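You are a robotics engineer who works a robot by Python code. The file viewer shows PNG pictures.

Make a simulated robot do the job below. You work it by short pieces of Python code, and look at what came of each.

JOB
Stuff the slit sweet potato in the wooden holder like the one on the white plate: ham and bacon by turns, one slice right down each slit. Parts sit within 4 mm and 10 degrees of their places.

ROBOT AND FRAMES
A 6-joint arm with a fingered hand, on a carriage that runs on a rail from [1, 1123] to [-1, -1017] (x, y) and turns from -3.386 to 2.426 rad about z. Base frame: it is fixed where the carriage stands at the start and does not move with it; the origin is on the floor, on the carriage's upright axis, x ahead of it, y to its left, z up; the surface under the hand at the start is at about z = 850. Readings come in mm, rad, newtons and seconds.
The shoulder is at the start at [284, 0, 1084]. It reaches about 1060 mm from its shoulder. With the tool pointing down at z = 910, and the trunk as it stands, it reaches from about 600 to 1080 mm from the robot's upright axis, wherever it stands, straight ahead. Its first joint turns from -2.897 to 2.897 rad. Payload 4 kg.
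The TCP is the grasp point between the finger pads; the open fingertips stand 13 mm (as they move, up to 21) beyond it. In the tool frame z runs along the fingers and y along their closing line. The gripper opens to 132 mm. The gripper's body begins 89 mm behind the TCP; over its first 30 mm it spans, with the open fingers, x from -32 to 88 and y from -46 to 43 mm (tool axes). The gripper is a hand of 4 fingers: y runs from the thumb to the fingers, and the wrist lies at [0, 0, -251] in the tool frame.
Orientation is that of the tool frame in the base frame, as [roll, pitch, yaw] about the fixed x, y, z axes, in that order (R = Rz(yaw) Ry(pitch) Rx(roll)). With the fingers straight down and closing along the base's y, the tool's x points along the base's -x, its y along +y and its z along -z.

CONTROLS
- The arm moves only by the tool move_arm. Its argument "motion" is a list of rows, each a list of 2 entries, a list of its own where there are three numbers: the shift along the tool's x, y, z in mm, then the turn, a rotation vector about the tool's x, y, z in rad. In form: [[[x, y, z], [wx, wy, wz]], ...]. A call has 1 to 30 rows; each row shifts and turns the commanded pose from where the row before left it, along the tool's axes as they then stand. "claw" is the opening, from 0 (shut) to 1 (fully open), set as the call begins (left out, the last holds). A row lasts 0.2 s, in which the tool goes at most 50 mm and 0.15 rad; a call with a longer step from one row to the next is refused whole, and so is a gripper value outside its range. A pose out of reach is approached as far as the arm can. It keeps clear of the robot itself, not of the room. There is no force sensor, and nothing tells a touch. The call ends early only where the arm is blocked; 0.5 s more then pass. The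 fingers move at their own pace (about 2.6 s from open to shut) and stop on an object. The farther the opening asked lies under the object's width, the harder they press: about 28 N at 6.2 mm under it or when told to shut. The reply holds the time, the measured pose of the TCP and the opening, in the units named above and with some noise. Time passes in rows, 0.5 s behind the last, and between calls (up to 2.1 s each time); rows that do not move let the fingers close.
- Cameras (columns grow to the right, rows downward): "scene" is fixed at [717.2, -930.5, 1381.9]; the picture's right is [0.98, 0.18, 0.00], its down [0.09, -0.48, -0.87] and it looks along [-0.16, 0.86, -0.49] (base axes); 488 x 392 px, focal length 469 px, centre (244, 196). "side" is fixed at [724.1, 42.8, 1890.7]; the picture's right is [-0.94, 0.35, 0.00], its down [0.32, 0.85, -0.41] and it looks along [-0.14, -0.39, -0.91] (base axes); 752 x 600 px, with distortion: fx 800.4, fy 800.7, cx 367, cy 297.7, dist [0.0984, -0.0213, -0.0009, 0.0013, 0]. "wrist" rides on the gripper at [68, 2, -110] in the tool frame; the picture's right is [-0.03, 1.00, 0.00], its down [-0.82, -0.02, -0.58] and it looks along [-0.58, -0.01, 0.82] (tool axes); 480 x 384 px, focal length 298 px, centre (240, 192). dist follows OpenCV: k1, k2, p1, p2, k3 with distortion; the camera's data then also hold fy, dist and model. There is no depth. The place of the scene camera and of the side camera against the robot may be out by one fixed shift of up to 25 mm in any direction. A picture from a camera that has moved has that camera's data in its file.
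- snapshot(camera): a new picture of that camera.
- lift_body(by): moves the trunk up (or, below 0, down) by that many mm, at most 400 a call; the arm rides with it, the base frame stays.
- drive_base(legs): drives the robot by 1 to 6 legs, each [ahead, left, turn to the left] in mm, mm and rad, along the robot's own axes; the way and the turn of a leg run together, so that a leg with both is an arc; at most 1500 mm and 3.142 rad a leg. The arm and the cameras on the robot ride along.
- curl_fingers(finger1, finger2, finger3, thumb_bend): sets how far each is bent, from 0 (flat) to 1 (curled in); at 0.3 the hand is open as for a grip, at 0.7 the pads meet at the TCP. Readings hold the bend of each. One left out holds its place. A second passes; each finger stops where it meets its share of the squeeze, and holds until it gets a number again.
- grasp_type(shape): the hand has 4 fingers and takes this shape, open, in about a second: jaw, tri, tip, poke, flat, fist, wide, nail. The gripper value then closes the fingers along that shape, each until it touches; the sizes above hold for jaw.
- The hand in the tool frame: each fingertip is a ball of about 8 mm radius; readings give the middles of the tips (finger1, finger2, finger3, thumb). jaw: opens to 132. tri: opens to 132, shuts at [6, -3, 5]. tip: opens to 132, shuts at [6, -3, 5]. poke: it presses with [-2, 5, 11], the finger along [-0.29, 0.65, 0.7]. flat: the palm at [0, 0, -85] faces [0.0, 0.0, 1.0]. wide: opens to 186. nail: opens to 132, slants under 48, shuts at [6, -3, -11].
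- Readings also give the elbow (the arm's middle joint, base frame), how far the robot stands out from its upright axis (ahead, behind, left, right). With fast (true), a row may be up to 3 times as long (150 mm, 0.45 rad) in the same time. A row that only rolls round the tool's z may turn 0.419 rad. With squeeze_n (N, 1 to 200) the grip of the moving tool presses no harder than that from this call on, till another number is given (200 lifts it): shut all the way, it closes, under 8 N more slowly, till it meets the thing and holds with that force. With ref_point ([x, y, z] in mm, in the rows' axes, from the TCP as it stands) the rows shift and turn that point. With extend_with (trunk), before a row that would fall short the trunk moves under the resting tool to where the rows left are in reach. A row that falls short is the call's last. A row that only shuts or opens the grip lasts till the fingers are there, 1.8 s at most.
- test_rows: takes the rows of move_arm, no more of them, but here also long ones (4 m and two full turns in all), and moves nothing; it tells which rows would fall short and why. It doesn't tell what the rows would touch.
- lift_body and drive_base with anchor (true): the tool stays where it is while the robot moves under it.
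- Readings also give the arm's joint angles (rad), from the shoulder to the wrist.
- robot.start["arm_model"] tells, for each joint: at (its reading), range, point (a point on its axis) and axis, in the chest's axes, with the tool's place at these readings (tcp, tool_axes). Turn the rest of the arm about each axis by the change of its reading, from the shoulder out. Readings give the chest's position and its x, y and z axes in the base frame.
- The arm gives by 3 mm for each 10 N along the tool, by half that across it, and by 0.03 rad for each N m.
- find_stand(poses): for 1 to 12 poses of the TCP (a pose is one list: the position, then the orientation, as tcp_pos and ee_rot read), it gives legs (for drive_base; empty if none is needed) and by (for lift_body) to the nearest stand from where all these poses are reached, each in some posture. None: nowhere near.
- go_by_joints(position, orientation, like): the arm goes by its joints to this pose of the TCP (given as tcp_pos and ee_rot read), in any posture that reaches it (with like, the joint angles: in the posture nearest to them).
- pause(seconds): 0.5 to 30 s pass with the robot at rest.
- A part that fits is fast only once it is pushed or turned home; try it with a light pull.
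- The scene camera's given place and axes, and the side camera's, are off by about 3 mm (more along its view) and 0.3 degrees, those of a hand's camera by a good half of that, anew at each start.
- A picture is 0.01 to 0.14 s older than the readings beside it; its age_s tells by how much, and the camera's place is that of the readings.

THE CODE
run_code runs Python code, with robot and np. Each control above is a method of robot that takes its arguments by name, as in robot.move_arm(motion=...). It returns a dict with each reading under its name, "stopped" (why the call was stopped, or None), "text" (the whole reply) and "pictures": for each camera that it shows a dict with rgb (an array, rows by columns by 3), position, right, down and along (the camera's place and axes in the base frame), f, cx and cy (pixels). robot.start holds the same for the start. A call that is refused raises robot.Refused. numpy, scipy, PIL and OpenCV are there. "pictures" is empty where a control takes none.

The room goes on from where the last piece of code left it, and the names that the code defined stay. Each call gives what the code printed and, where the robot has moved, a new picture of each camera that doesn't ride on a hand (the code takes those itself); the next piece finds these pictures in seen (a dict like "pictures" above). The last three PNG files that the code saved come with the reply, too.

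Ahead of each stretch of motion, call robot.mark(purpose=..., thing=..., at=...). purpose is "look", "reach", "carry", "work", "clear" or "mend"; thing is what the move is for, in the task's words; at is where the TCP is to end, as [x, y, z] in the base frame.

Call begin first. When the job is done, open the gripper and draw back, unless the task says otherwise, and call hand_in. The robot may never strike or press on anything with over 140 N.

Request:
begin()

```text
The code runs in /workdir/runs/start0.
time: 0.0
tcp_pos: [590.9, 199.3, 1163.4]
ee_rot: [-3.141, 0.001, 3.141]
gripper_width: 131.8
shape: jaw
bend: [0.3, 0.3, 0.3, 0.3]
fingertips: [[18.4, 73.9, 4.7], [-17.3, 73.9, 4.9], [-18.0, -74.0, 4.6], [18.9, -73.6, 4.8]]
joint angles: [-0.576, -0.093, 0.0, 2.025, 0.0, 1.21, -0.995]
elbow: [281.9, -0.3, 1510.2]
trunk travel left (down, up): [-400.0, 228.0]
robot x, y, heading: [-1.9, -2.1, 0.001]
stands out: [648.0, 300.0, 1353.0, 1248.0]
chest position: [284.0, -0.4, 1084.0]
chest axes: [[1.0, 0.0, 0.0], [0.0, 1.0, 0.0], [0.0, 0.0, 1.0]]
at 0 s; pictures: scene, side
```

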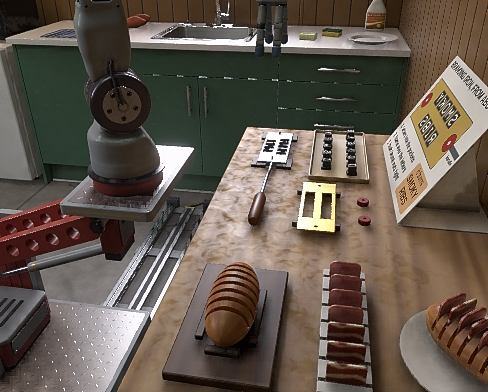

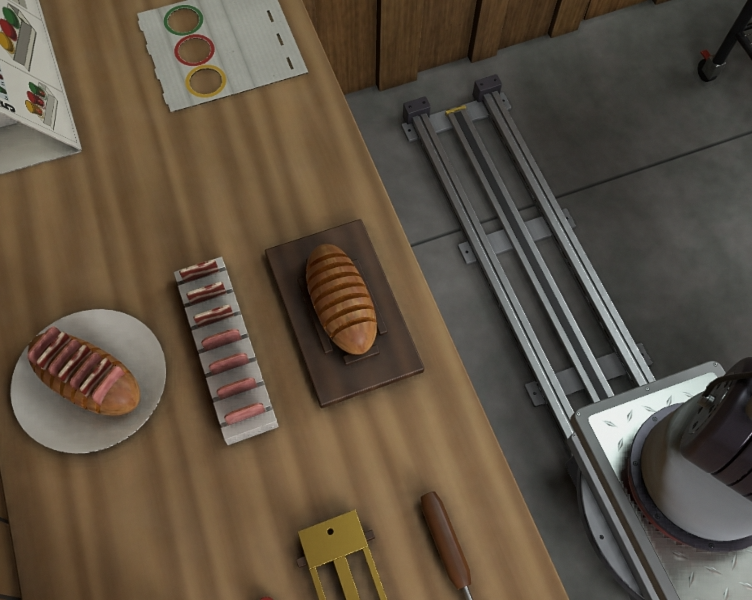

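```python
from PIL import Image
import cv2, json
print(robot.start.keys())
for k,v in robot.start.items():
    if k not in('pictures','text'): print(k,v)
P=robot.start['pictures']
for k,v in P.items():
    print(k,{a:b for a,b in v.items() if a!='rgb'})
def crop(img,x0,y0,x1,y1,s,fn):
    im=Image.fromarray(img[y0:y1,x0:x1]).resize(((x1-x0)*s,(y1-y0)*s),Image.BICUBIC); im.save(fn)
crop(P['side']['rgb'],0,200,440,470,3,'a.png')
crop(P['scene']['rgb'],150,230,488,392,4,'b.png')
w=robot.snapshot(camera='wrist')
print(w['text'])
Image.fromarray(w['pictures']['wrist']['rgb']).resize((960,768),Image.BICUBIC).save('c.png')
print({a:b for a,b in w['pictures']['wrist'].items() if a!='rgb'})
```

```text
dict_keys(['stopped', 'text', 'time', 'tcp_pos', 'ee_rot', 'gripper_width', 'shape', 'bend', 'fingertips', 'joint angles', 'elbow', 'trunk travel left (down, up)', 'robot x, y, heading', 'stands out', 'chest position', 'chest axes', 'pictures', 'arm_model'])
stopped None
time 0.0
tcp_pos [590.9, 199.3, 1163.4]
ee_rot [-3.141, 0.001, 3.141]
gripper_width 131.8
shape jaw
bend [0.3, 0.3, 0.3, 0.3]
fingertips [[18.4, 73.9, 4.7], [-17.3, 73.9, 4.9], [-18.0, -74.0, 4.6], [18.9, -73.6, 4.8]]
joint angles [-0.576, -0.093, 0.0, 2.025, 0.0, 1.21, -0.995]
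elbow [281.9, -0.3, 1510.2]
trunk travel left (down, up) [-400.0, 228.0]
robot x, y, heading [-1.9, -2.1, 0.001]
stands out [648.0, 300.0, 1353.0, 1248.0]
chest position [284.0, -0.4, 1084.0]
chest axes [[1.0, 0.0, 0.0], [0.0, 1.0, 0.0], [0.0, 0.0, 1.0]]
arm_model {'at': [-0.57578, -0.0925, 0.0, 2.02545, -0.00017, 1.20864, -0.99501], 'range': [[-2.86234, 2.86234], [-1.46608, 2.05949], [0.0, 0.0], [0.03491, 2.56563], [-2.86234, 2.86234], [-2.00713, 2.00713], [-3.00197, 3.00197]], 'point': [[0.0, 0.0, -162.5], [0.0, 0.0, 0.0], [-9.8, -6.4, 126.7], [0.6, 0.4, 425.9], [106.9, 69.4, 420.7], [307.4, 199.6, 330.1], [307.4, 199.6, 260.1]], 'axis': [[0.0, 0.0, -1.0], [-0.5445, 0.8387, 0.0], [0.0, 0.0, 0.0], [-0.5445, 0.8387, 0.0], [0.7843, 0.5092, -0.3543], [-0.5446, 0.8387, -0.0001], [0.0, -0.0001, -1.0]], 'slides': [False, False, False, False, False, False, False], 'tcp': [307.4, 199.6, 78.8], 'tool_axes': [[-1.0, 0.0, 0.0], [0.0, 1.0, -0.0001], [0.0, -0.0001, -1.0]]}
scene {'position': array([ 717.2, -930.5, 1381.9]), 'right': array([0.9833, 0.1821, 0.    ]), 'down': array([ 0.0887, -0.4792, -0.8732]), 'along': array([-0.159 ,  0.8586, -0.4874]), 'f': 469.1, 'cx': 244.0, 'cy': 196.0, 'age_s': 0.102}
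wrist {'position': array([ 523.1,  201.6, 1273. ]), 'right': array([2.450e-02, 9.997e-01, 8.000e-04]), 'down': array([ 0.8163, -0.0204,  0.5773]), 'along': array([ 0.5771, -0.0135, -0.8165]), 'f': 297.6, 'cx': 240.0, 'cy': 192.0, 'age_s': 0.027}
side {'position': array([ 724.1,   42.8, 1890.7]), 'right': array([-0.9375,  0.348 ,  0.    ]), 'down': array([ 0.3171,  0.8541, -0.4122]), 'along': array([-0.1435, -0.3864, -0.9111]), 'f': 800.4, 'cx': 367.0, 'cy': 297.7, 'fy': 800.7, 'dist': array([ 0.0984, -0.0213, -0.0009,  0.0013,  0.    ]), 'model': 'radial', 'age_s': 0.089}
taken
{'position': array([ 523.1,  201.6, 1273. ]), 'right': array([2.450e-02, 9.997e-01, 8.000e-04]), 'down': array([ 0.8163, -0.0204,  0.5773]), 'along': array([ 0.5771, -0.0135, -0.8165]), 'f': 297.6, 'cx': 240.0, 'cy': 192.0, 'age_s': 0.027}
at 0 s; pictures: a.png, b.png, c.png
```

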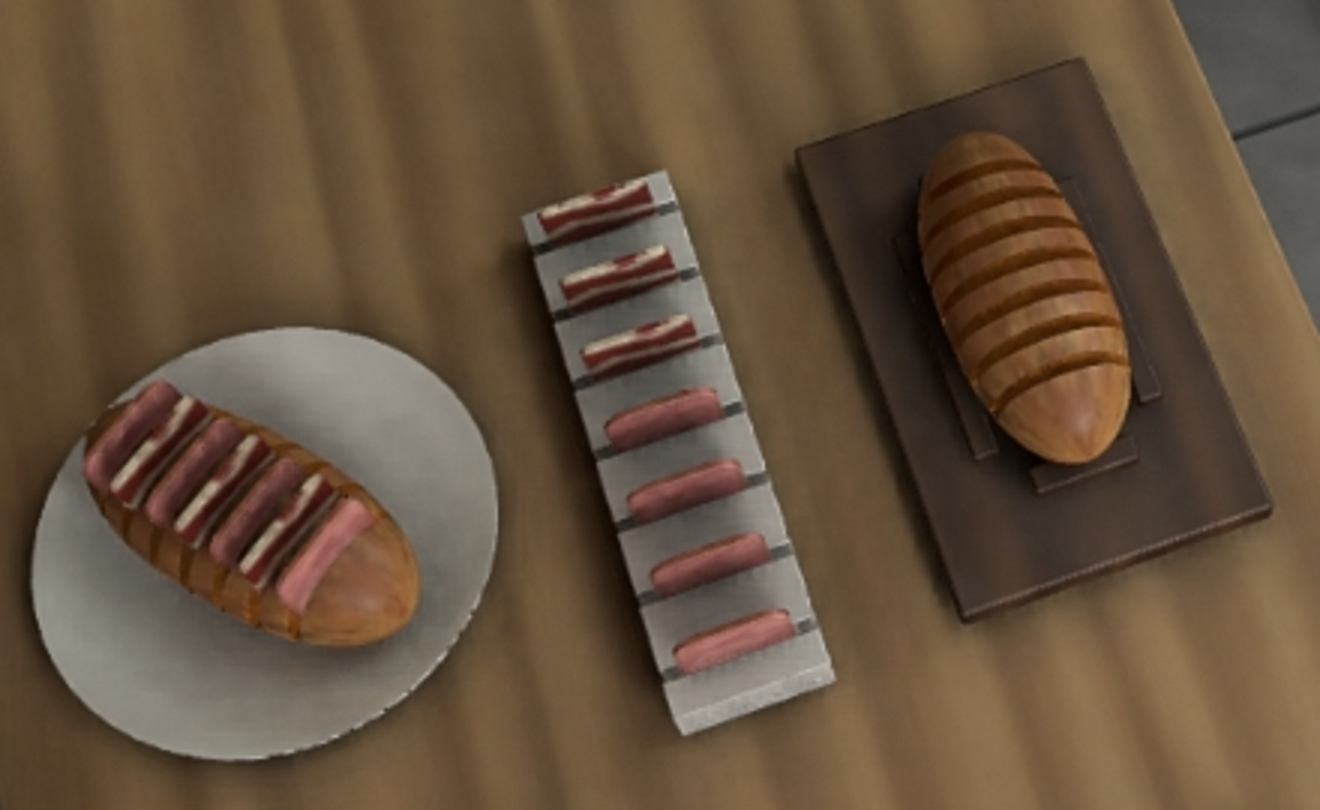

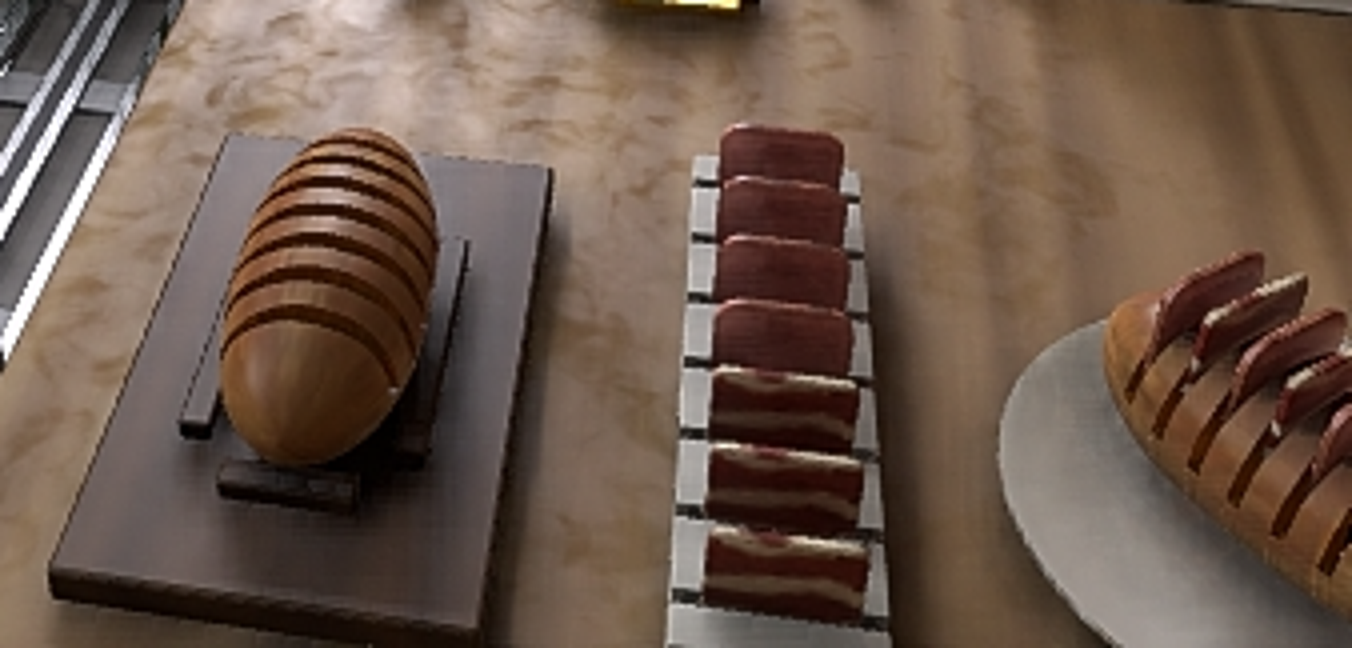

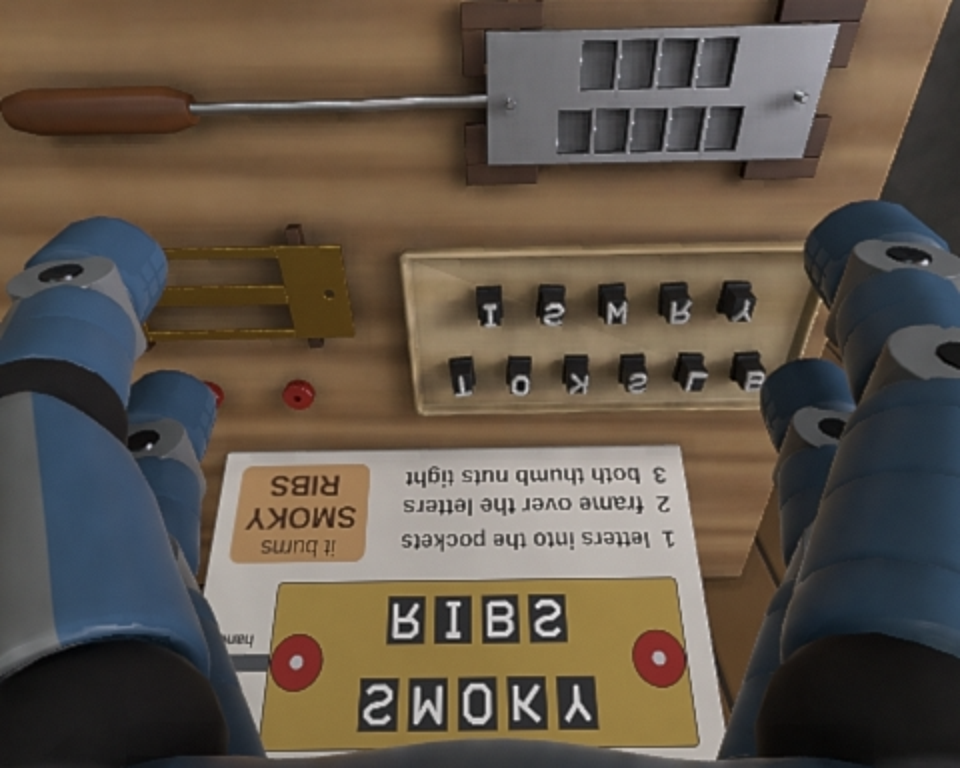

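```python
def avg(cam,n=8):
    ims=[];c=None
    for i in range(n):
        c=robot.snapshot(camera=cam)['pictures'][cam]; ims.append(c['rgb'].astype(float))
    c=dict(c); c['rgb']=np.clip(np.mean(ims,0),0,255).astype(np.uint8); c['fl']=np.mean(ims,0); return c
SC=avg('scene'); SD=avg('side')
from PIL import ImageDraw
def crop(img,x0,y0,x1,y1,s,fn,grid=10,gain=1.0,marks=None):
    a=np.clip(img[y0:y1,x0:x1].astype(float)*gain,0,255).astype(np.uint8)
    im=Image.fromarray(a).resize(((x1-x0)*s,(y1-y0)*s),Image.BICUBIC)
    d=ImageDraw.Draw(im)
    if grid:
        for x in range((x0//grid+1)*grid,x1,grid):
            X=(x-x0+.5)*s; d.line([X,0,X,6],fill='yellow'); d.text((X-8,8),str(x),fill='yellow')
        for y in range((y0//grid+1)*grid,y1,grid):
            Y=(y-y0+.5)*s; d.line([0,Y,6,Y],fill='yellow'); d.text((8,Y-5),str(y),fill='yellow')
    if marks is not None:
        for m in marks:
            X=(m[0]-x0+.5)*s;Y=(m[1]-y0+.5)*s; d.ellipse([X-2,Y-2,X+2,Y+2],outline='cyan')
    im.save(fn)
crop(SD['rgb'],250,205,440,415,5,'a.png',gain=1.4)
crop(SD['rgb'],160,245,290,455,5,'b.png',gain=1.3)
crop(SC['rgb'],150,245,390,392,6,'c.png',gain=1.4)
print(robot.snapshot(camera='side')['text'])
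```

```text
taken
at 0 s; pictures: a.png, b.png, c.png
```

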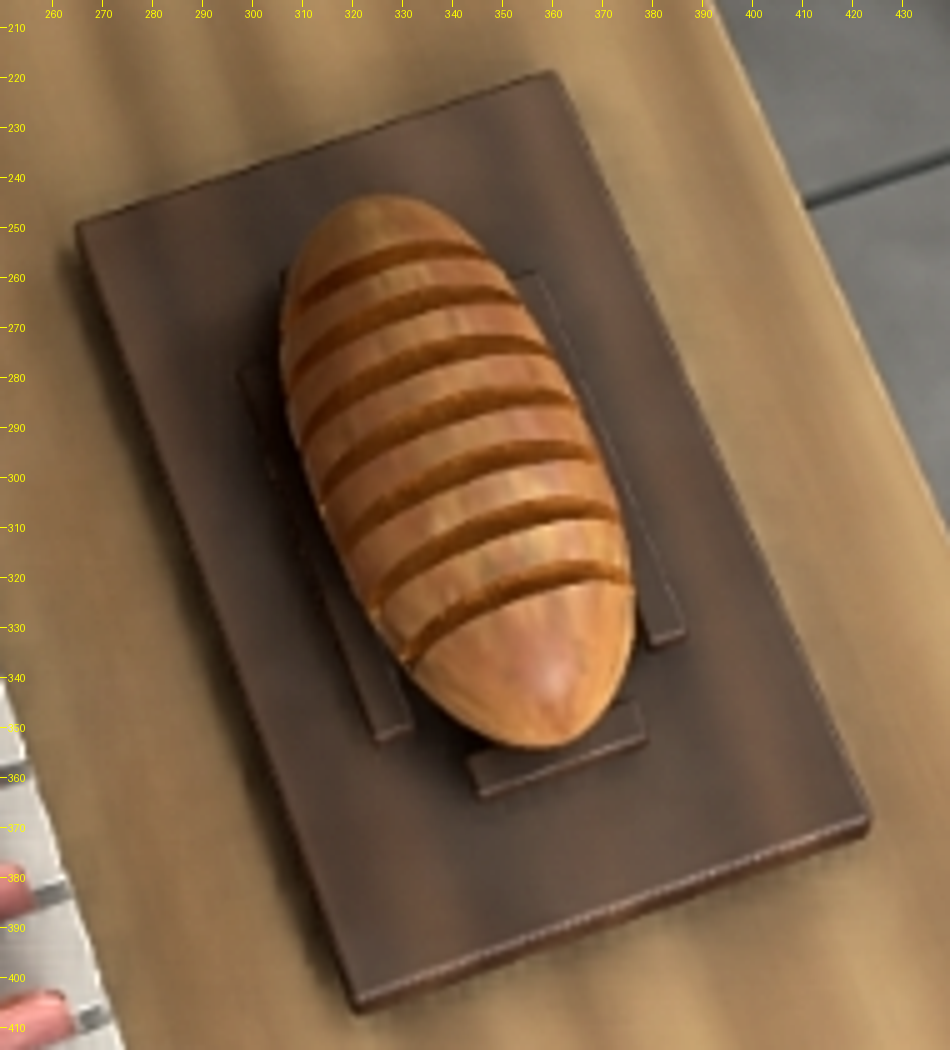

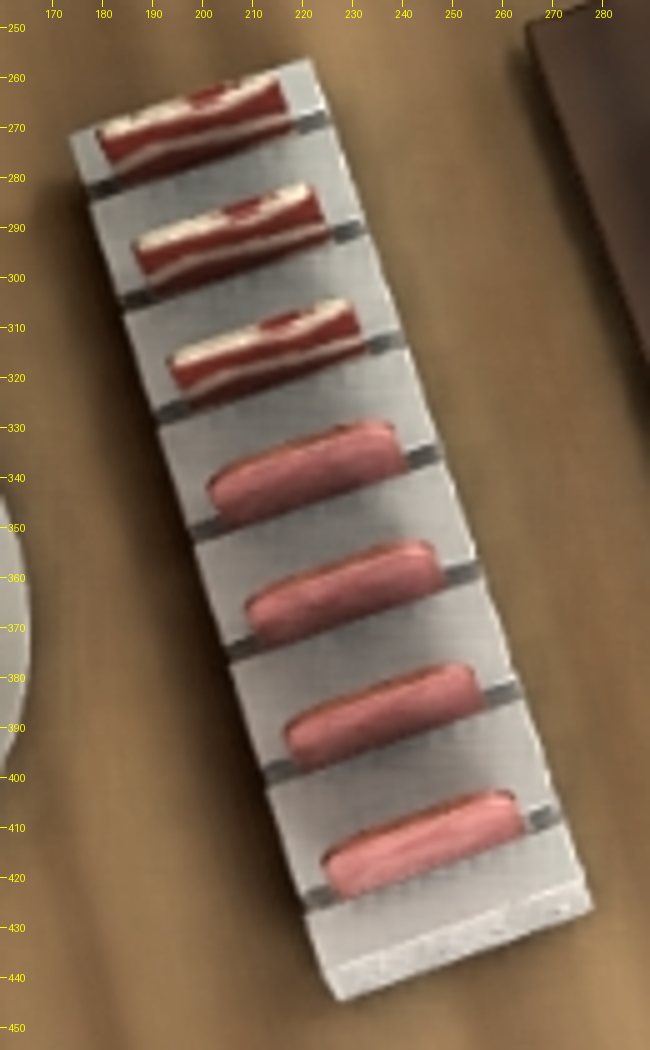

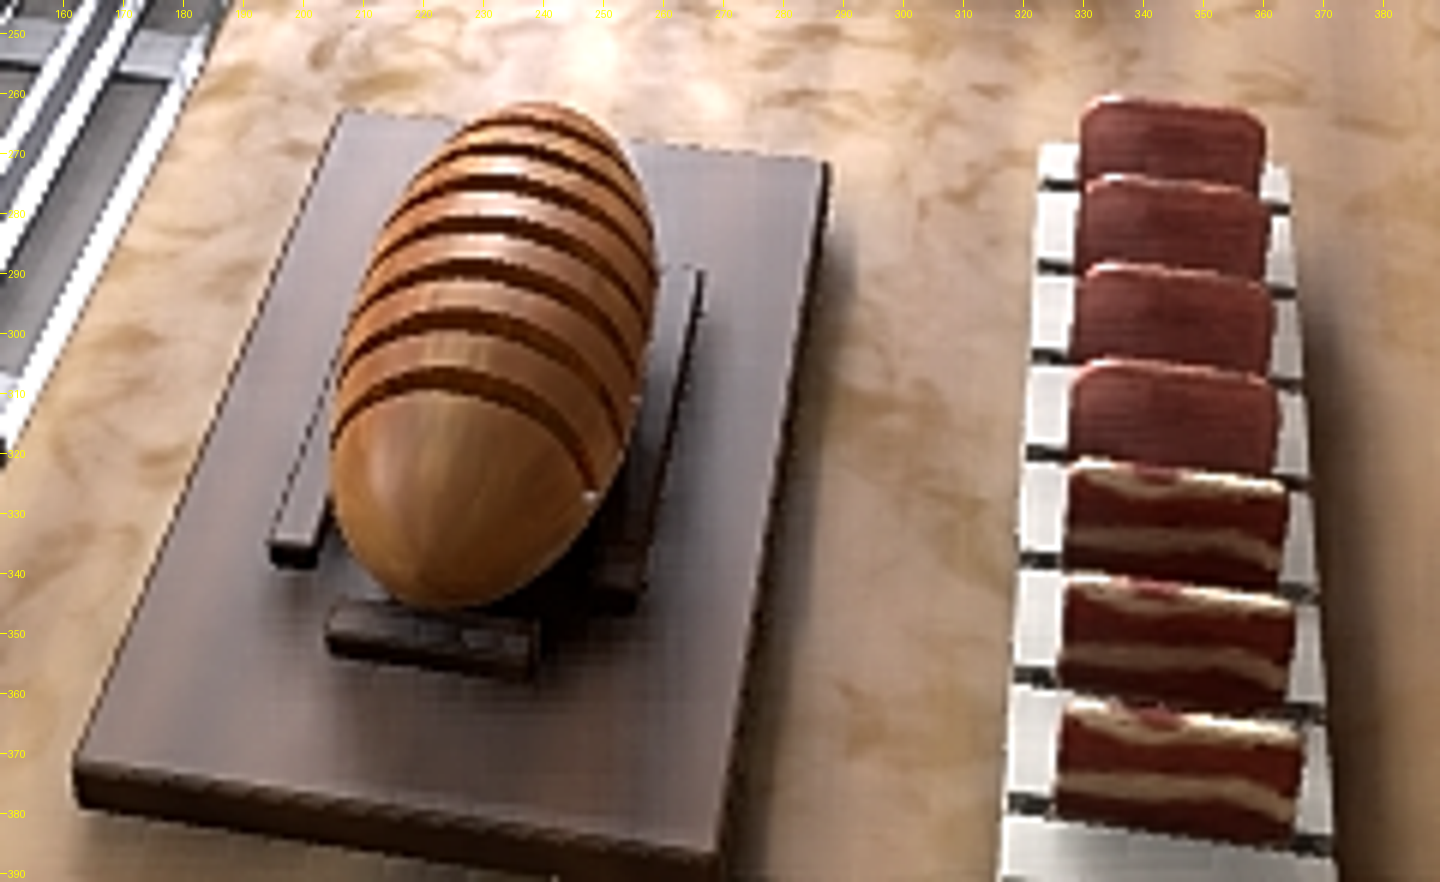

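```python
from scipy.spatial.transform import Rotation as Rot
from scipy.optimize import least_squares
def camR(c): 
    M=np.array([c['right'],c['down'],c['along']],float); U,_,Vt=np.linalg.svd(M); return U@Vt
def Kd(c):
    K=np.array([[c['f'],0,c['cx']],[0,c.get('fy',c['f']),c['cy']],[0,0,1.]]); return K,np.array(c.get('dist',np.zeros(5)),float)
def proj(c,X):
    X=np.atleast_2d(np.array(X,float)); Y=(X-c['position'])@camR(c).T
    K,d=Kd(c); return cv2.projectPoints(Y.reshape(-1,1,3),np.zeros(3),np.zeros(3),K,d)[0].reshape(-1,2)
def ray(c,uv):
    K,d=Kd(c); p=cv2.undistortPoints(np.array(uv,float).reshape(-1,1,2),K,d).reshape(2)
    v=camR(c).T@np.array([p[0],p[1],1]); return v/np.linalg.norm(v)
def onz(c,uv,z):
    v=ray(c,uv); return c['position']+v*(z-c['position'][2])/v[2]
def tri(*obs):
    A=np.zeros((3,3));b=np.zeros(3)
    for c,uv in obs:
        v=ray(c,uv);M=np.eye(3)-np.outer(v,v);A+=M;b+=M@c['position']
    X=np.linalg.solve(A,b)
    return X,[np.round(proj(c,X)[0]-uv,1) for c,uv in obs]
np.set_printoptions(precision=1,suppress=True,linewidth=160)
def sA(x,y): return (250+x/5-.5,205+y/5-.5)
def sB(x,y): return (160+x/5-.5,245+y/5-.5)
def sC(x,y): return (150+x/6-.5,245+y/6-.5)
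print('board')
for a,c in [((76,226),(722,855)),((553,70),(73,760)),((871,815),(340,111)),((353,1000),(829,160))]:
    print(tri((SD,sA(*a)),(SC,sC(*c))))
print('rack top')
for b,c in [((335,970),(1290,170)),((583,880),(1040,143))]:
    print(tri((SD,sB(*b)),(SC,sC(*c))))
print('bacon top corners')
for b,c in [((97,130),(1301,727)),((277,70),(1061,697)),((133,245),(1294,600)),((311,183),(1064,574)),((168,357),(1287,482)),((349,298),(1069,458))]:
    print(tri((SD,sB(*b)),(SC,sC(*c))))
print('slots')
for b,c in [((87,192),(1333,846)),((328,119),(1008,800)),((304,901),(1291,210)),((559,815),(1038,181))]:
    print(tri((SD,sB(*b)),(SC,sC(*c))))
```

```text
board
(array([ 674.7, -515.9,  863. ]), [array([-0.1,  0.1]), array([-0.2, -0. ])])
(array([ 526.9, -517. ,  862.5]), [array([ 0.1, -0.1]), array([0.2, 0. ])])
(array([ 525.5, -270. ,  860.5]), [array([ 0.3, -0.2]), array([0.2, 0.1])])
(array([ 673.9, -269.1,  862.5]), [array([ 0.6, -0.2]), array([0.5, 0.1])])
rack top
(array([ 803.3, -265. ,  874.5]), [array([-0.7,  0.2]), array([-0.5, -0. ])])
(array([ 734.6, -265.2,  874.3]), [array([ 0.9, -0.3]), array([0.7, 0.1])])
bacon top corners
(array([ 794.3, -500. ,  910. ]), [array([ 0.7, -0.2]), array([0.8, 0.1])])
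(array([ 744.2, -501. ,  909.9]), [array([ 0.3, -0.1]), array([0.3, 0. ])])
(array([ 794.3, -463.8,  909.1]), [array([ 0.7, -0.2]), array([0.7, 0.1])])
(array([ 744.5, -465.2,  908.9]), [array([ 0.8, -0.2]), array([0.8, 0.1])])
(array([ 794.1, -428.4,  910. ]), [array([ 0.8, -0.2]), array([0.8, 0.1])])
(array([ 744.5, -428.8,  909. ]), [array([ 0.8, -0.2]), array([0.8, 0.1])])
slots
(array([ 804.7, -500.7,  876.7]), [array([ 0.4, -0.1]), array([0.5, 0.1])])
(array([ 735.7, -500.3,  875.3]), [array([ 0.3, -0.1]), array([0.4, 0.1])])
(array([ 804.2, -284.7,  875.8]), [array([ 0.5, -0.1]), array([0.4, 0. ])])
(array([ 735. , -283.8,  875. ]), [array([ 1.1, -0.4]), array([0.9, 0.1])])
at 0 s; pictures: none, as the robot has not moved
```

```python
crop(SD['rgb'],15,310,150,430,8,'a.png',gain=1.4)
crop(SC['rgb'],410,280,488,392,9,'b.png',gain=1.5)
# slit profiles along potato centre plane x=600
def onx(c,uv,x):
    v=ray(c,uv); return c['position']+v*(x-c['position'][0])/v[0]
def ony(c,uv,y):
    v=ray(c,uv); return c['position']+v*(y-c['position'][1])/v[1]
from scipy.ndimage import map_coordinates
def samp(c,X):
    uv=proj(c,X); im=c['fl'] if 'fl' in c else c['rgb'].astype(float)
    return np.stack([map_coordinates(im[...,k],[uv[:,1],uv[:,0]],order=1,mode='nearest') for k in range(3)],1)
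import matplotlib
matplotlib.use('Agg')
import matplotlib.pyplot as plt
fig,ax=plt.subplots(4,1,figsize=(14,12))
ys=np.arange(-480,-300,.25)
for a,z in zip(ax,[910,915,920,925]):
    X=np.stack([0*ys+600.3,ys,0*ys+z],1)
    a.plot(ys,samp(SD,X)[:,1],label='side');a.plot(ys,samp(SC,X)[:,1],label='scene');a.set_title(z);a.grid();a.legend()
plt.tight_layout();plt.savefig('c.png',dpi=80)
```

```text
Traceback (most recent call last):
  File "code4", line 13, in <module>
    import matplotlib
ModuleNotFoundError: No module named 'matplotlib'
at 0 s; pictures: a.png, b.png
```

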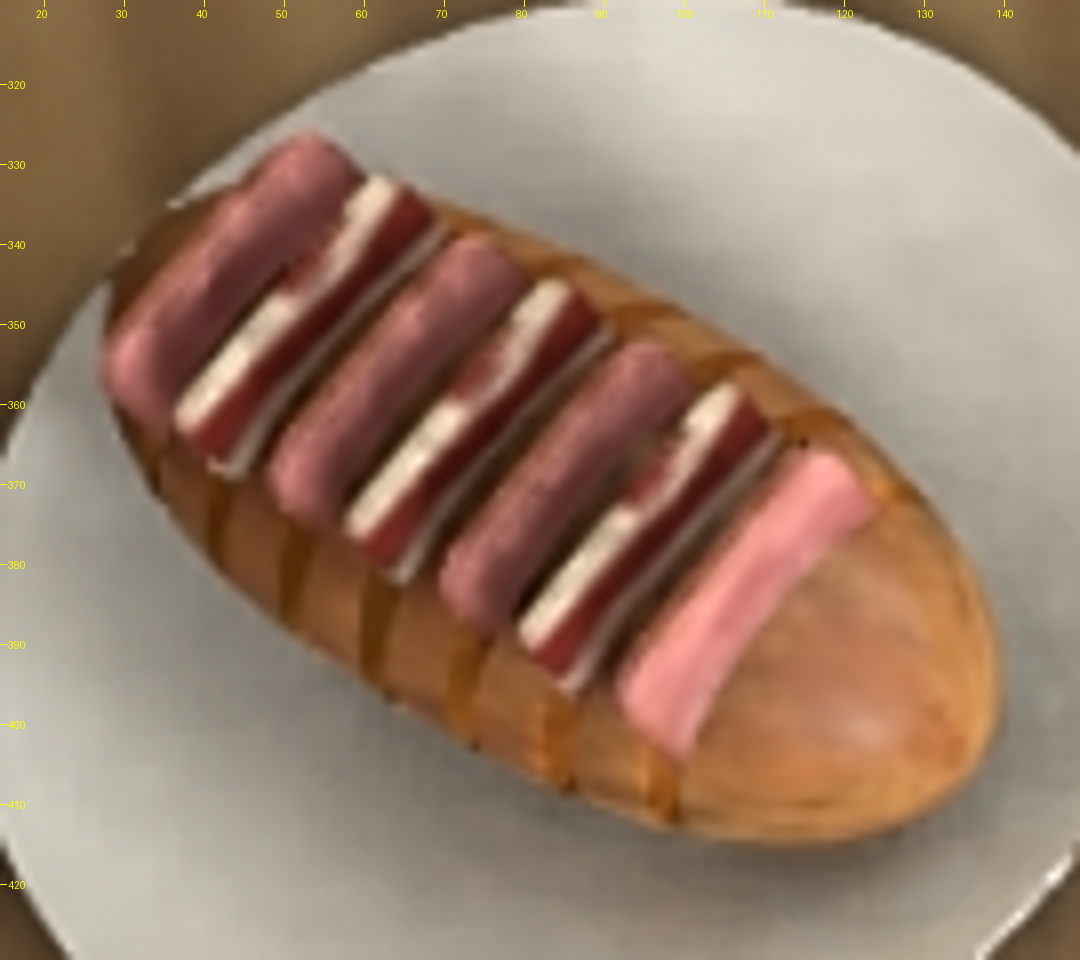

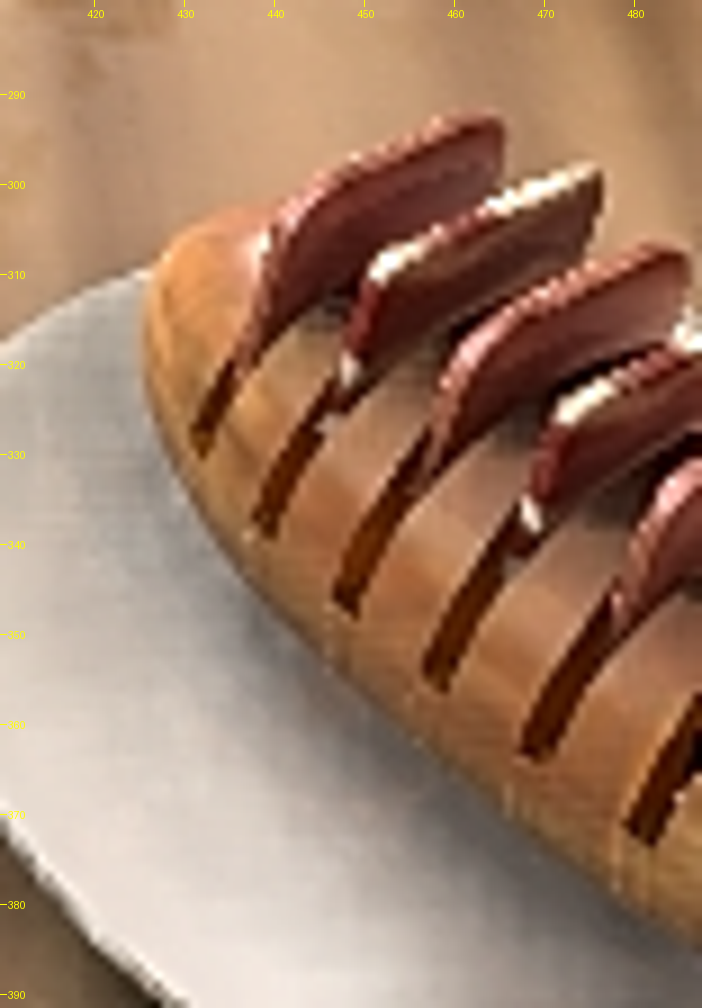

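```python
def mA(x,y): return (15+x/8-.5,310+y/8-.5)
def mB(x,y): return (410+x/9-.5,280+y/9-.5)
print('model bacon top corners')
for a,b in [((730,390),(378,266)),((525,640),(596,168)),((553,285),(566,410)),]:
    print(tri((SD,mA(*a)),(SC,mB(*b))))
print('model bacon z=?')
for a in [(730,390),(525,640),(553,285),(353,533),(383,180),(183,420)]:
    print(onz(SD,mA(*a),935))
# slit bottoms on scene
def edges(c,x,z,ys):
    X=np.stack([0*ys+x,ys,0*ys+z],1); g=samp(c,X)[:,2]
    return g
from scipy.ndimage import gaussian_filter1d, maximum_filter1d, minimum_filter1d
def plot(curves,xs,fn,H=250,W=1400):
    im=Image.new('RGB',(W,H*len(curves)),'white');d=ImageDraw.Draw(im)
    for k,cs in enumerate(curves):
        for x in np.arange(np.ceil(xs[0]/10)*10,xs[-1],10):
            X=(x-xs[0])/(xs[-1]-xs[0])*W; d.line([X,k*H,X,(k+1)*H],fill=(220,220,220)); d.text((X+1,k*H),str(int(x)),fill='black')
        for g,col in zip(cs,['red','blue','green','black']):
            g=(g-g.min())/(g.max()-g.min()+1e-9)
            d.line([((x-xs[0])/(xs[-1]-xs[0])*W,(k+1)*H-5-v*(H-20)) for x,v in zip(xs,g)],fill=col)
    im.save(fn)
ys=np.arange(-480,-300,.25)
plot([[edges(SD,600.3,z,ys),edges(SC,600.3,z,ys)] for z in (915,920,925,930)],ys,'c.png')
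```

```text
model bacon top corners
(array([ 909.9, -399.5,  932.2]), [array([ 0.8, -0.1]), array([0.8, 0. ])])
(array([ 947.9, -370.1,  932.2]), [array([ 0.9, -0.1]), array([ 0.8, -0. ])])
(array([ 931.3, -426.4,  932.3]), [array([ 1.2, -0.1]), array([1.1, 0. ])])
model bacon z=?
[ 910.3 -398.4  935. ]
[ 948.2 -369.1  935. ]
[ 932.1 -425.4  935. ]
[ 969.1 -395.5  935. ]
[ 953.1 -452.3  935. ]
[ 989.6 -423.   935. ]
at 0 s; pictures: c.png
```

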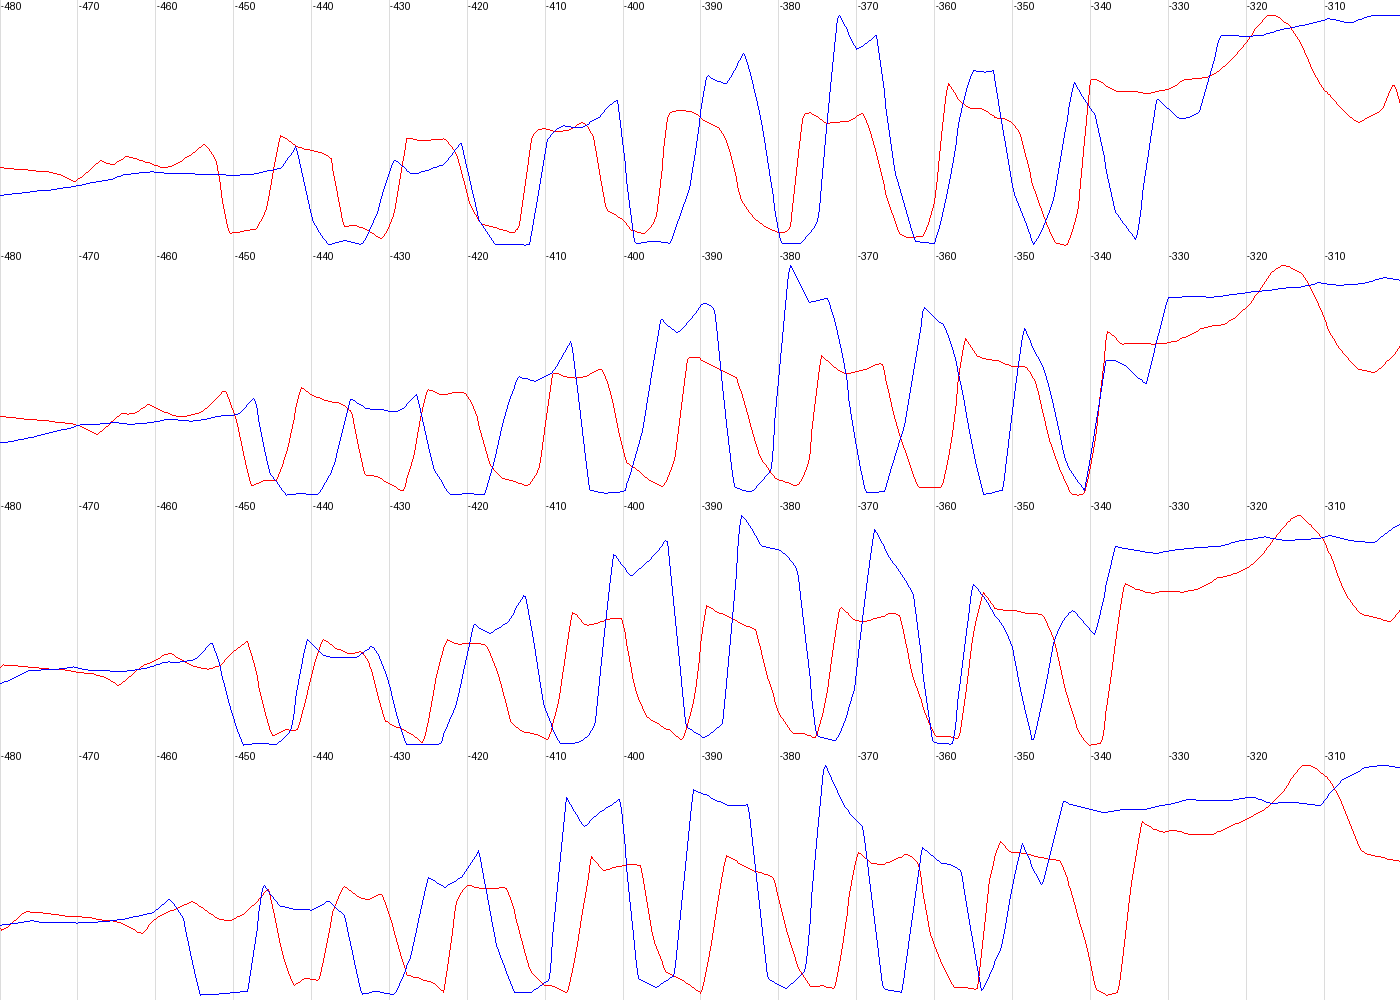

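```python
def Rof(r): return Rot.from_euler('xyz',r['ee_rot']).as_matrix()
def tipsB(r): return np.array(r['tcp_pos'])+np.array(r['fingertips'])@Rof(r).T
r=robot.start
uv=proj(SC,tipsB(r)); print(uv)
crop(SC['rgb'],235,0,315,70,10,'a.png',gain=1.8,marks=uv)
crop(SC['rgb'],235,120,395,240,7,'b.png',gain=1.0)
W0=avg('wrist',4)
crop(W0['rgb'],0,0,480,240,3,'c.png',grid=20,marks=proj(W0,tipsB(r)))
```

```text
[[275.   37.1]
 [289.3  37.7]
 [282.9  50.2]
 [266.4  49.6]]
at 0 s; pictures: a.png, b.png, c.png
```

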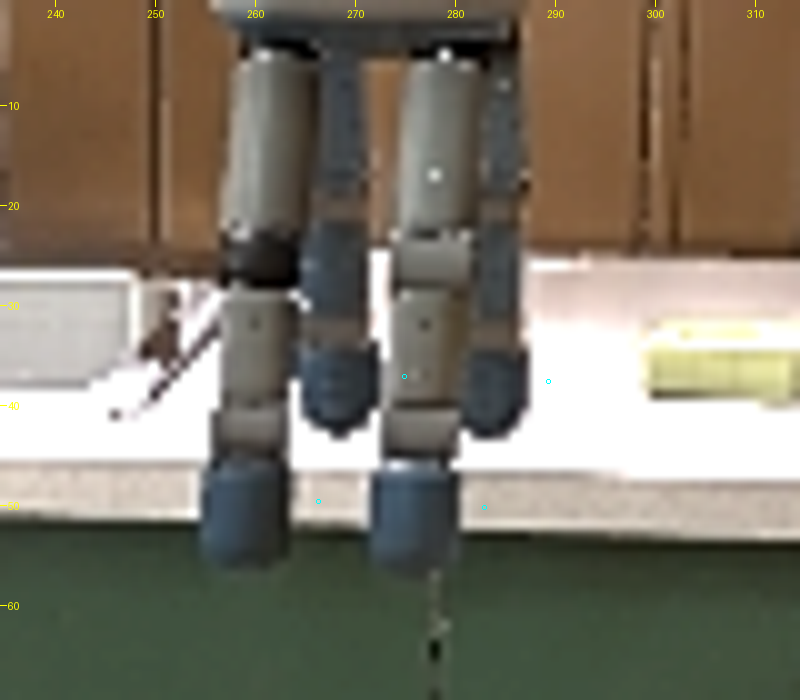

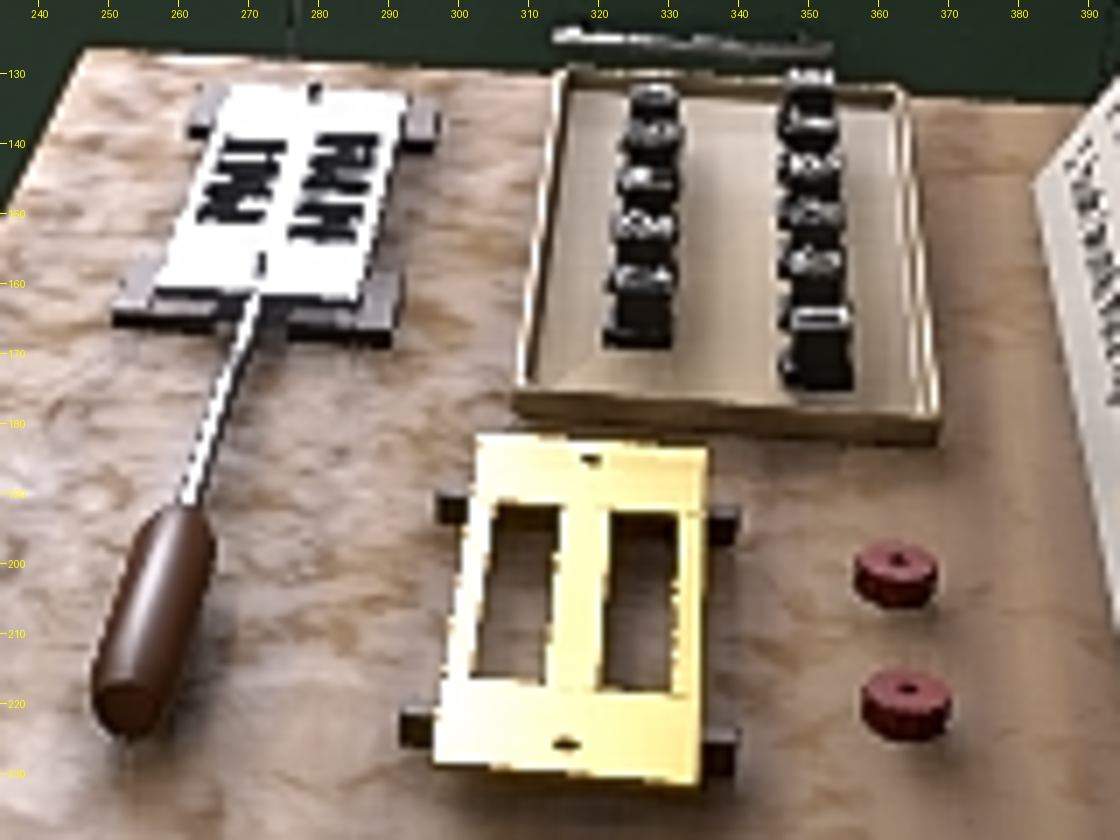

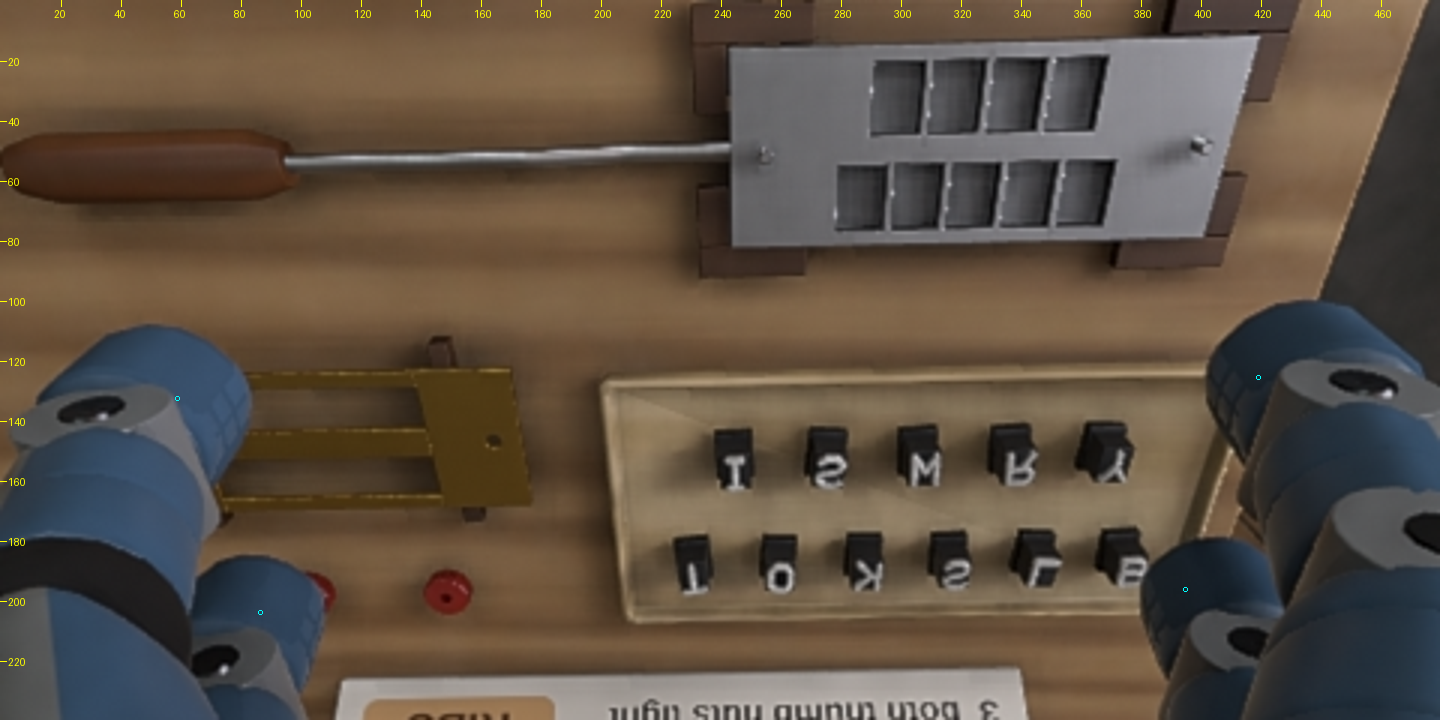

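```python
def sb(x,y): return (235+x/7-.5,120+y/7-.5)
def wc(x,y): return (x/3-.5,y/3-.5)
pairs=[(sb(590,458),wc(494,441)),(sb(897,558),wc(446,597)),(sb(477,434),wc(513,369)),(sb(707,449),wc(532,504)),
(sb(224,84),wc(1259,36)),(sb(409,94),wc(1203,237)),(sb(157,286),wc(729,47)),(sb(360,296),wc(733,246)),(sb(516,391),wc(603,381)),(sb(937,419),wc(628,620))]
tipuv=np.array([[268.3,38.6],[283.8,39.0],[276,52.5],[259,52]])
def sh(c,s): c=dict(c); c['position']=c['position']+np.array(s); return c
def res(s):
    c=sh(SC,s); o=[]
    for a,b in pairs:
        X,e=tri((c,a),(W0,b)); o+=list(proj(c,X)[0]-a)+list(proj(W0,X)[0]-b)
    o+=list((proj(c,tipsB(r))-tipuv).ravel())
    return o
f=least_squares(res,[0,0,0]); print(f.x,np.round(f.fun,1))
for a,b in pairs: print(tri((sh(SC,f.x),a),(W0,b)))
print('frame corners side+scene')
crop(SD['rgb'],285,480,485,600,6,'a.png')
```

```text
[10.2 33.8 -2.5] [-0.2  0.1  0.1  0.3 -0.3  0.2  0.1  0.4  0.2 -0.  -0.1 -0.3 -0.4  0.2  0.2  0.7  0.6 -0.1  0.  -1.7  0.  -0.  -0.  -0.1 -0.4  0.   0.2  1.  -0.4  0.1  0.2
  0.9 -0.2  0.1  0.1  0.4  0.1 -0.1 -0.  -0.1  0.8 -0.1 -0.1  0.1  0.5 -0.3  0.5 -0.4]
(array([722.2,  83.6, 870.2]), [array([-0.2,  0.1]), array([0.1, 0.3])])
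(array([820.6,  38.8, 867. ]), [array([-0.3,  0.2]), array([0.1, 0.4])])
(array([684.7,  98.6, 868.3]), [array([ 0.2, -0. ]), array([-0.1, -0.3])])
(array([759.8,  97.2, 869.8]), [array([-0.4,  0.2]), array([0.2, 0.7])])
(array([555.3, 411.2, 865.1]), [array([ 0.6, -0.1]), array([ 0. , -1.7])])
(array([632.6, 411.1, 865.9]), [array([ 0., -0.]), array([-0. , -0.1])])
(array([556.7, 204.3, 864.2]), [array([-0.4,  0. ]), array([0.2, 1. ])])
(array([632.5, 204.6, 866.2]), [array([-0.4,  0.1]), array([0.2, 0.9])])
(array([694.4, 140.4, 864.5]), [array([-0.2,  0.1]), array([0.1, 0.4])])
(array([838.2, 140.3, 867.3]), [array([ 0.1, -0.1]), array([-0. , -0.1])])
frame corners side+scene
at 0 s; pictures: a.png
```

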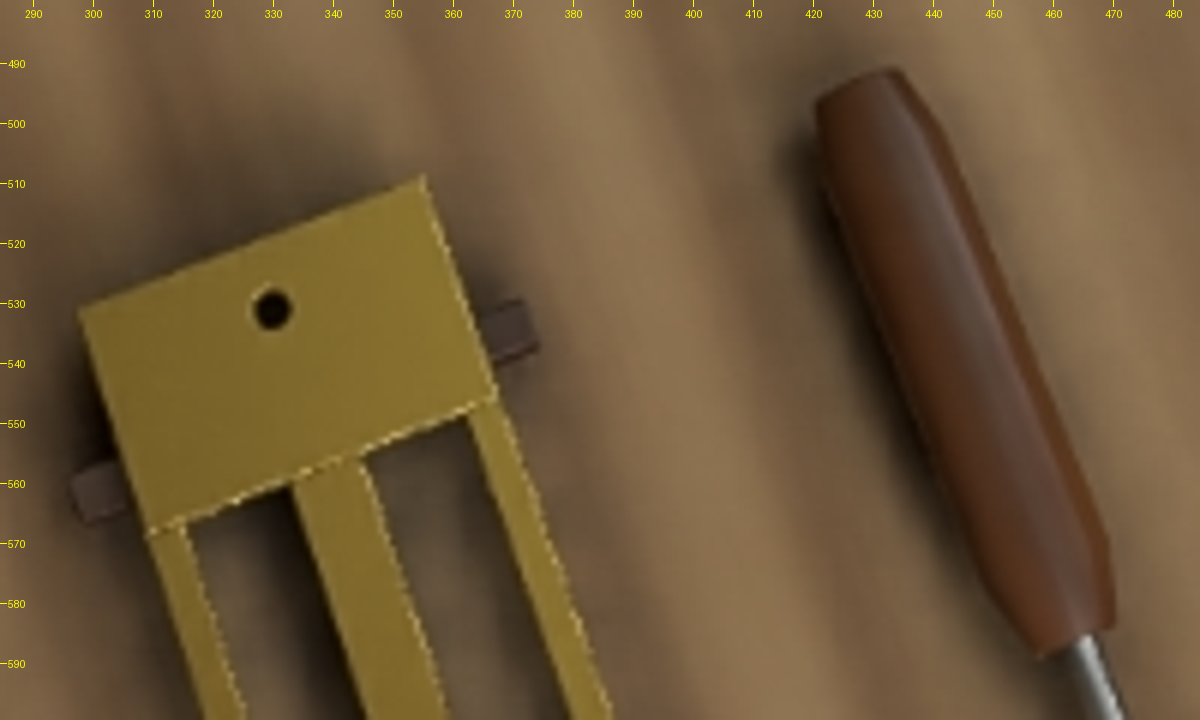

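```python
R0=np.diag([-1.,1,-1])
CP=np.array([591.2,199.3,1163.1]); CR=R0.copy()
LOG=[]
def rows_for(pts,Rs=None):
    p=CP.copy();R=CR.copy();rows=[]
    for i,q in enumerate(pts):
        Rn=R if Rs is None else Rs[i]
        rows.append([(R.T@(np.array(q)-p)).tolist(),Rot.from_matrix(R.T@Rn).as_rotvec().tolist()]);p=np.array(q,float);R=Rn
    return rows,p,R
def path(wps,vmax=45,acc=15,blend=0,vend=0):
    # polyline with rounded corners, trapezoid speed (mm per row)
    P=[CP.copy()]+[np.array(w,float) for w in wps]; D=[P[0]]
    for i in range(1,len(P)-1):
        a,b,c=P[i-1],P[i],P[i+1]; bl=blend[i-1] if hasattr(blend,'__len__') else blend
        la,lc=np.linalg.norm(b-a),np.linalg.norm(c-b)
        d1=min(bl,la*(.5 if i>1 else 1));d2=min(bl,lc*(.5 if i<len(P)-2 else 1))
        s=b-(b-a)/la*d1;e=b+(c-b)/lc*d2
        for t in np.linspace(0,1,20): D.append((1-t)**2*s+2*t*(1-t)*b+t*t*e)
    D.append(P[-1]);D=np.array(D);S=np.r_[0,np.cumsum(np.linalg.norm(np.diff(D,axis=0),axis=1))];L=S[-1]
    for n in range(1,200):
        v=np.array([min(vmax,acc*(k+.7),acc*(n-1-k+.7)) for k in range(n)])
        if v.sum()>=L: break
    s=np.cumsum(v)/v.sum()*L
    return [np.array([np.interp(x,S,D[:,k]) for k in range(3)]) for x in s]
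def run(pts,Rend=None,**kw):
    global CP,CR,last
    Rs=None
    if Rend is not None:
        rv=Rot.from_matrix(CR.T@Rend).as_rotvec();n=len(pts)
        Rs=[CR@Rot.from_rotvec(rv*(i+1)/n).as_matrix() for i in range(n)]
    rows,p,R=rows_for(pts,Rs)
    last=robot.move_arm(motion=rows,**kw); CP,CR=p,R; LOG.append(last)
    print('t',last['time'],'stopped',last['stopped'],'cmd',CP,'tcp',last['tcp_pos'],last['ee_rot'],'w',last['gripper_width'],'tips',last['fingertips'])
    return last
def go(wps,Rend=None,vmax=45,acc=15,blend=0,**kw): return run(path(wps,vmax,acc,blend),Rend,**kw)
tgt=[781,-266,975]
pts=path([[760,-230,1080],tgt],blend=90)
print(robot.test_rows(motion=rows_for(pts+[np.array(q) for q in [[781,-266,905],[612,-425,990],[612,-425,935],[612,-320,935],[781,-485,905]]])[0])['text'])
robot.mark(purpose='reach',thing='ham slice',at=[781,-266,910])
run(pts,claw=22/132)
print(last['text'])
W1=avg('wrist',4); r1=last
crop(W1['rgb'],0,0,480,384,3,'a.png',grid=20,gain=1.3,marks=proj(W1,tipsB(last)))
```

```text
every row is in reach
fingertips at the last pose, as now bent (base frame): [[763.0, -410.0, 900.0], [799.0, -410.0, 900.0], [799.0, -558.0, 900.0], [763.0, -558.0, 900.0]]
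t 3.7 stopped None cmd [ 781. -266.  975.] tcp [780.8, -266.4, 975.8] [-3.141, 0.001, 3.141] w 22.7 tips [[18.1, 19.1, 5.3], [-18.4, 18.9, 5.1], [-18.5, -19.9, 5.2], [17.7, -18.8, 5.1]]
time: 3.7
tcp_pos: [780.8, -266.4, 975.8]
ee_rot: [-3.141, 0.001, 3.141]
gripper_width: 22.7
shape: jaw
bend: [0.63, 0.64, 0.63, 0.63]
fingertips: [[18.1, 19.1, 5.3], [-18.4, 18.9, 5.1], [-18.5, -19.9, 5.2], [17.7, -18.8, 5.1]]
joint angles: [0.492, 0.522, 0.0, 1.73, 0.0, 0.892, -2.063]
elbow: [500.0, -115.8, 1433.8]
joints allow a turn about the tool's z of: [5.061, -0.873]
trunk travel left (down, up): [-400.0, 228.0]
robot x, y, heading: [-1.9, -2.1, 0.001]
stands out: [842.0, 300.0, 1353.0, 1248.0]
chest position: [284.0, -0.4, 1084.1]
chest axes: [[1.0, 0.0, 0.0], [0.0, 1.0, 0.0], [0.0, 0.0, 1.0]]
at 4 s; pictures: scene, side, a.png
```

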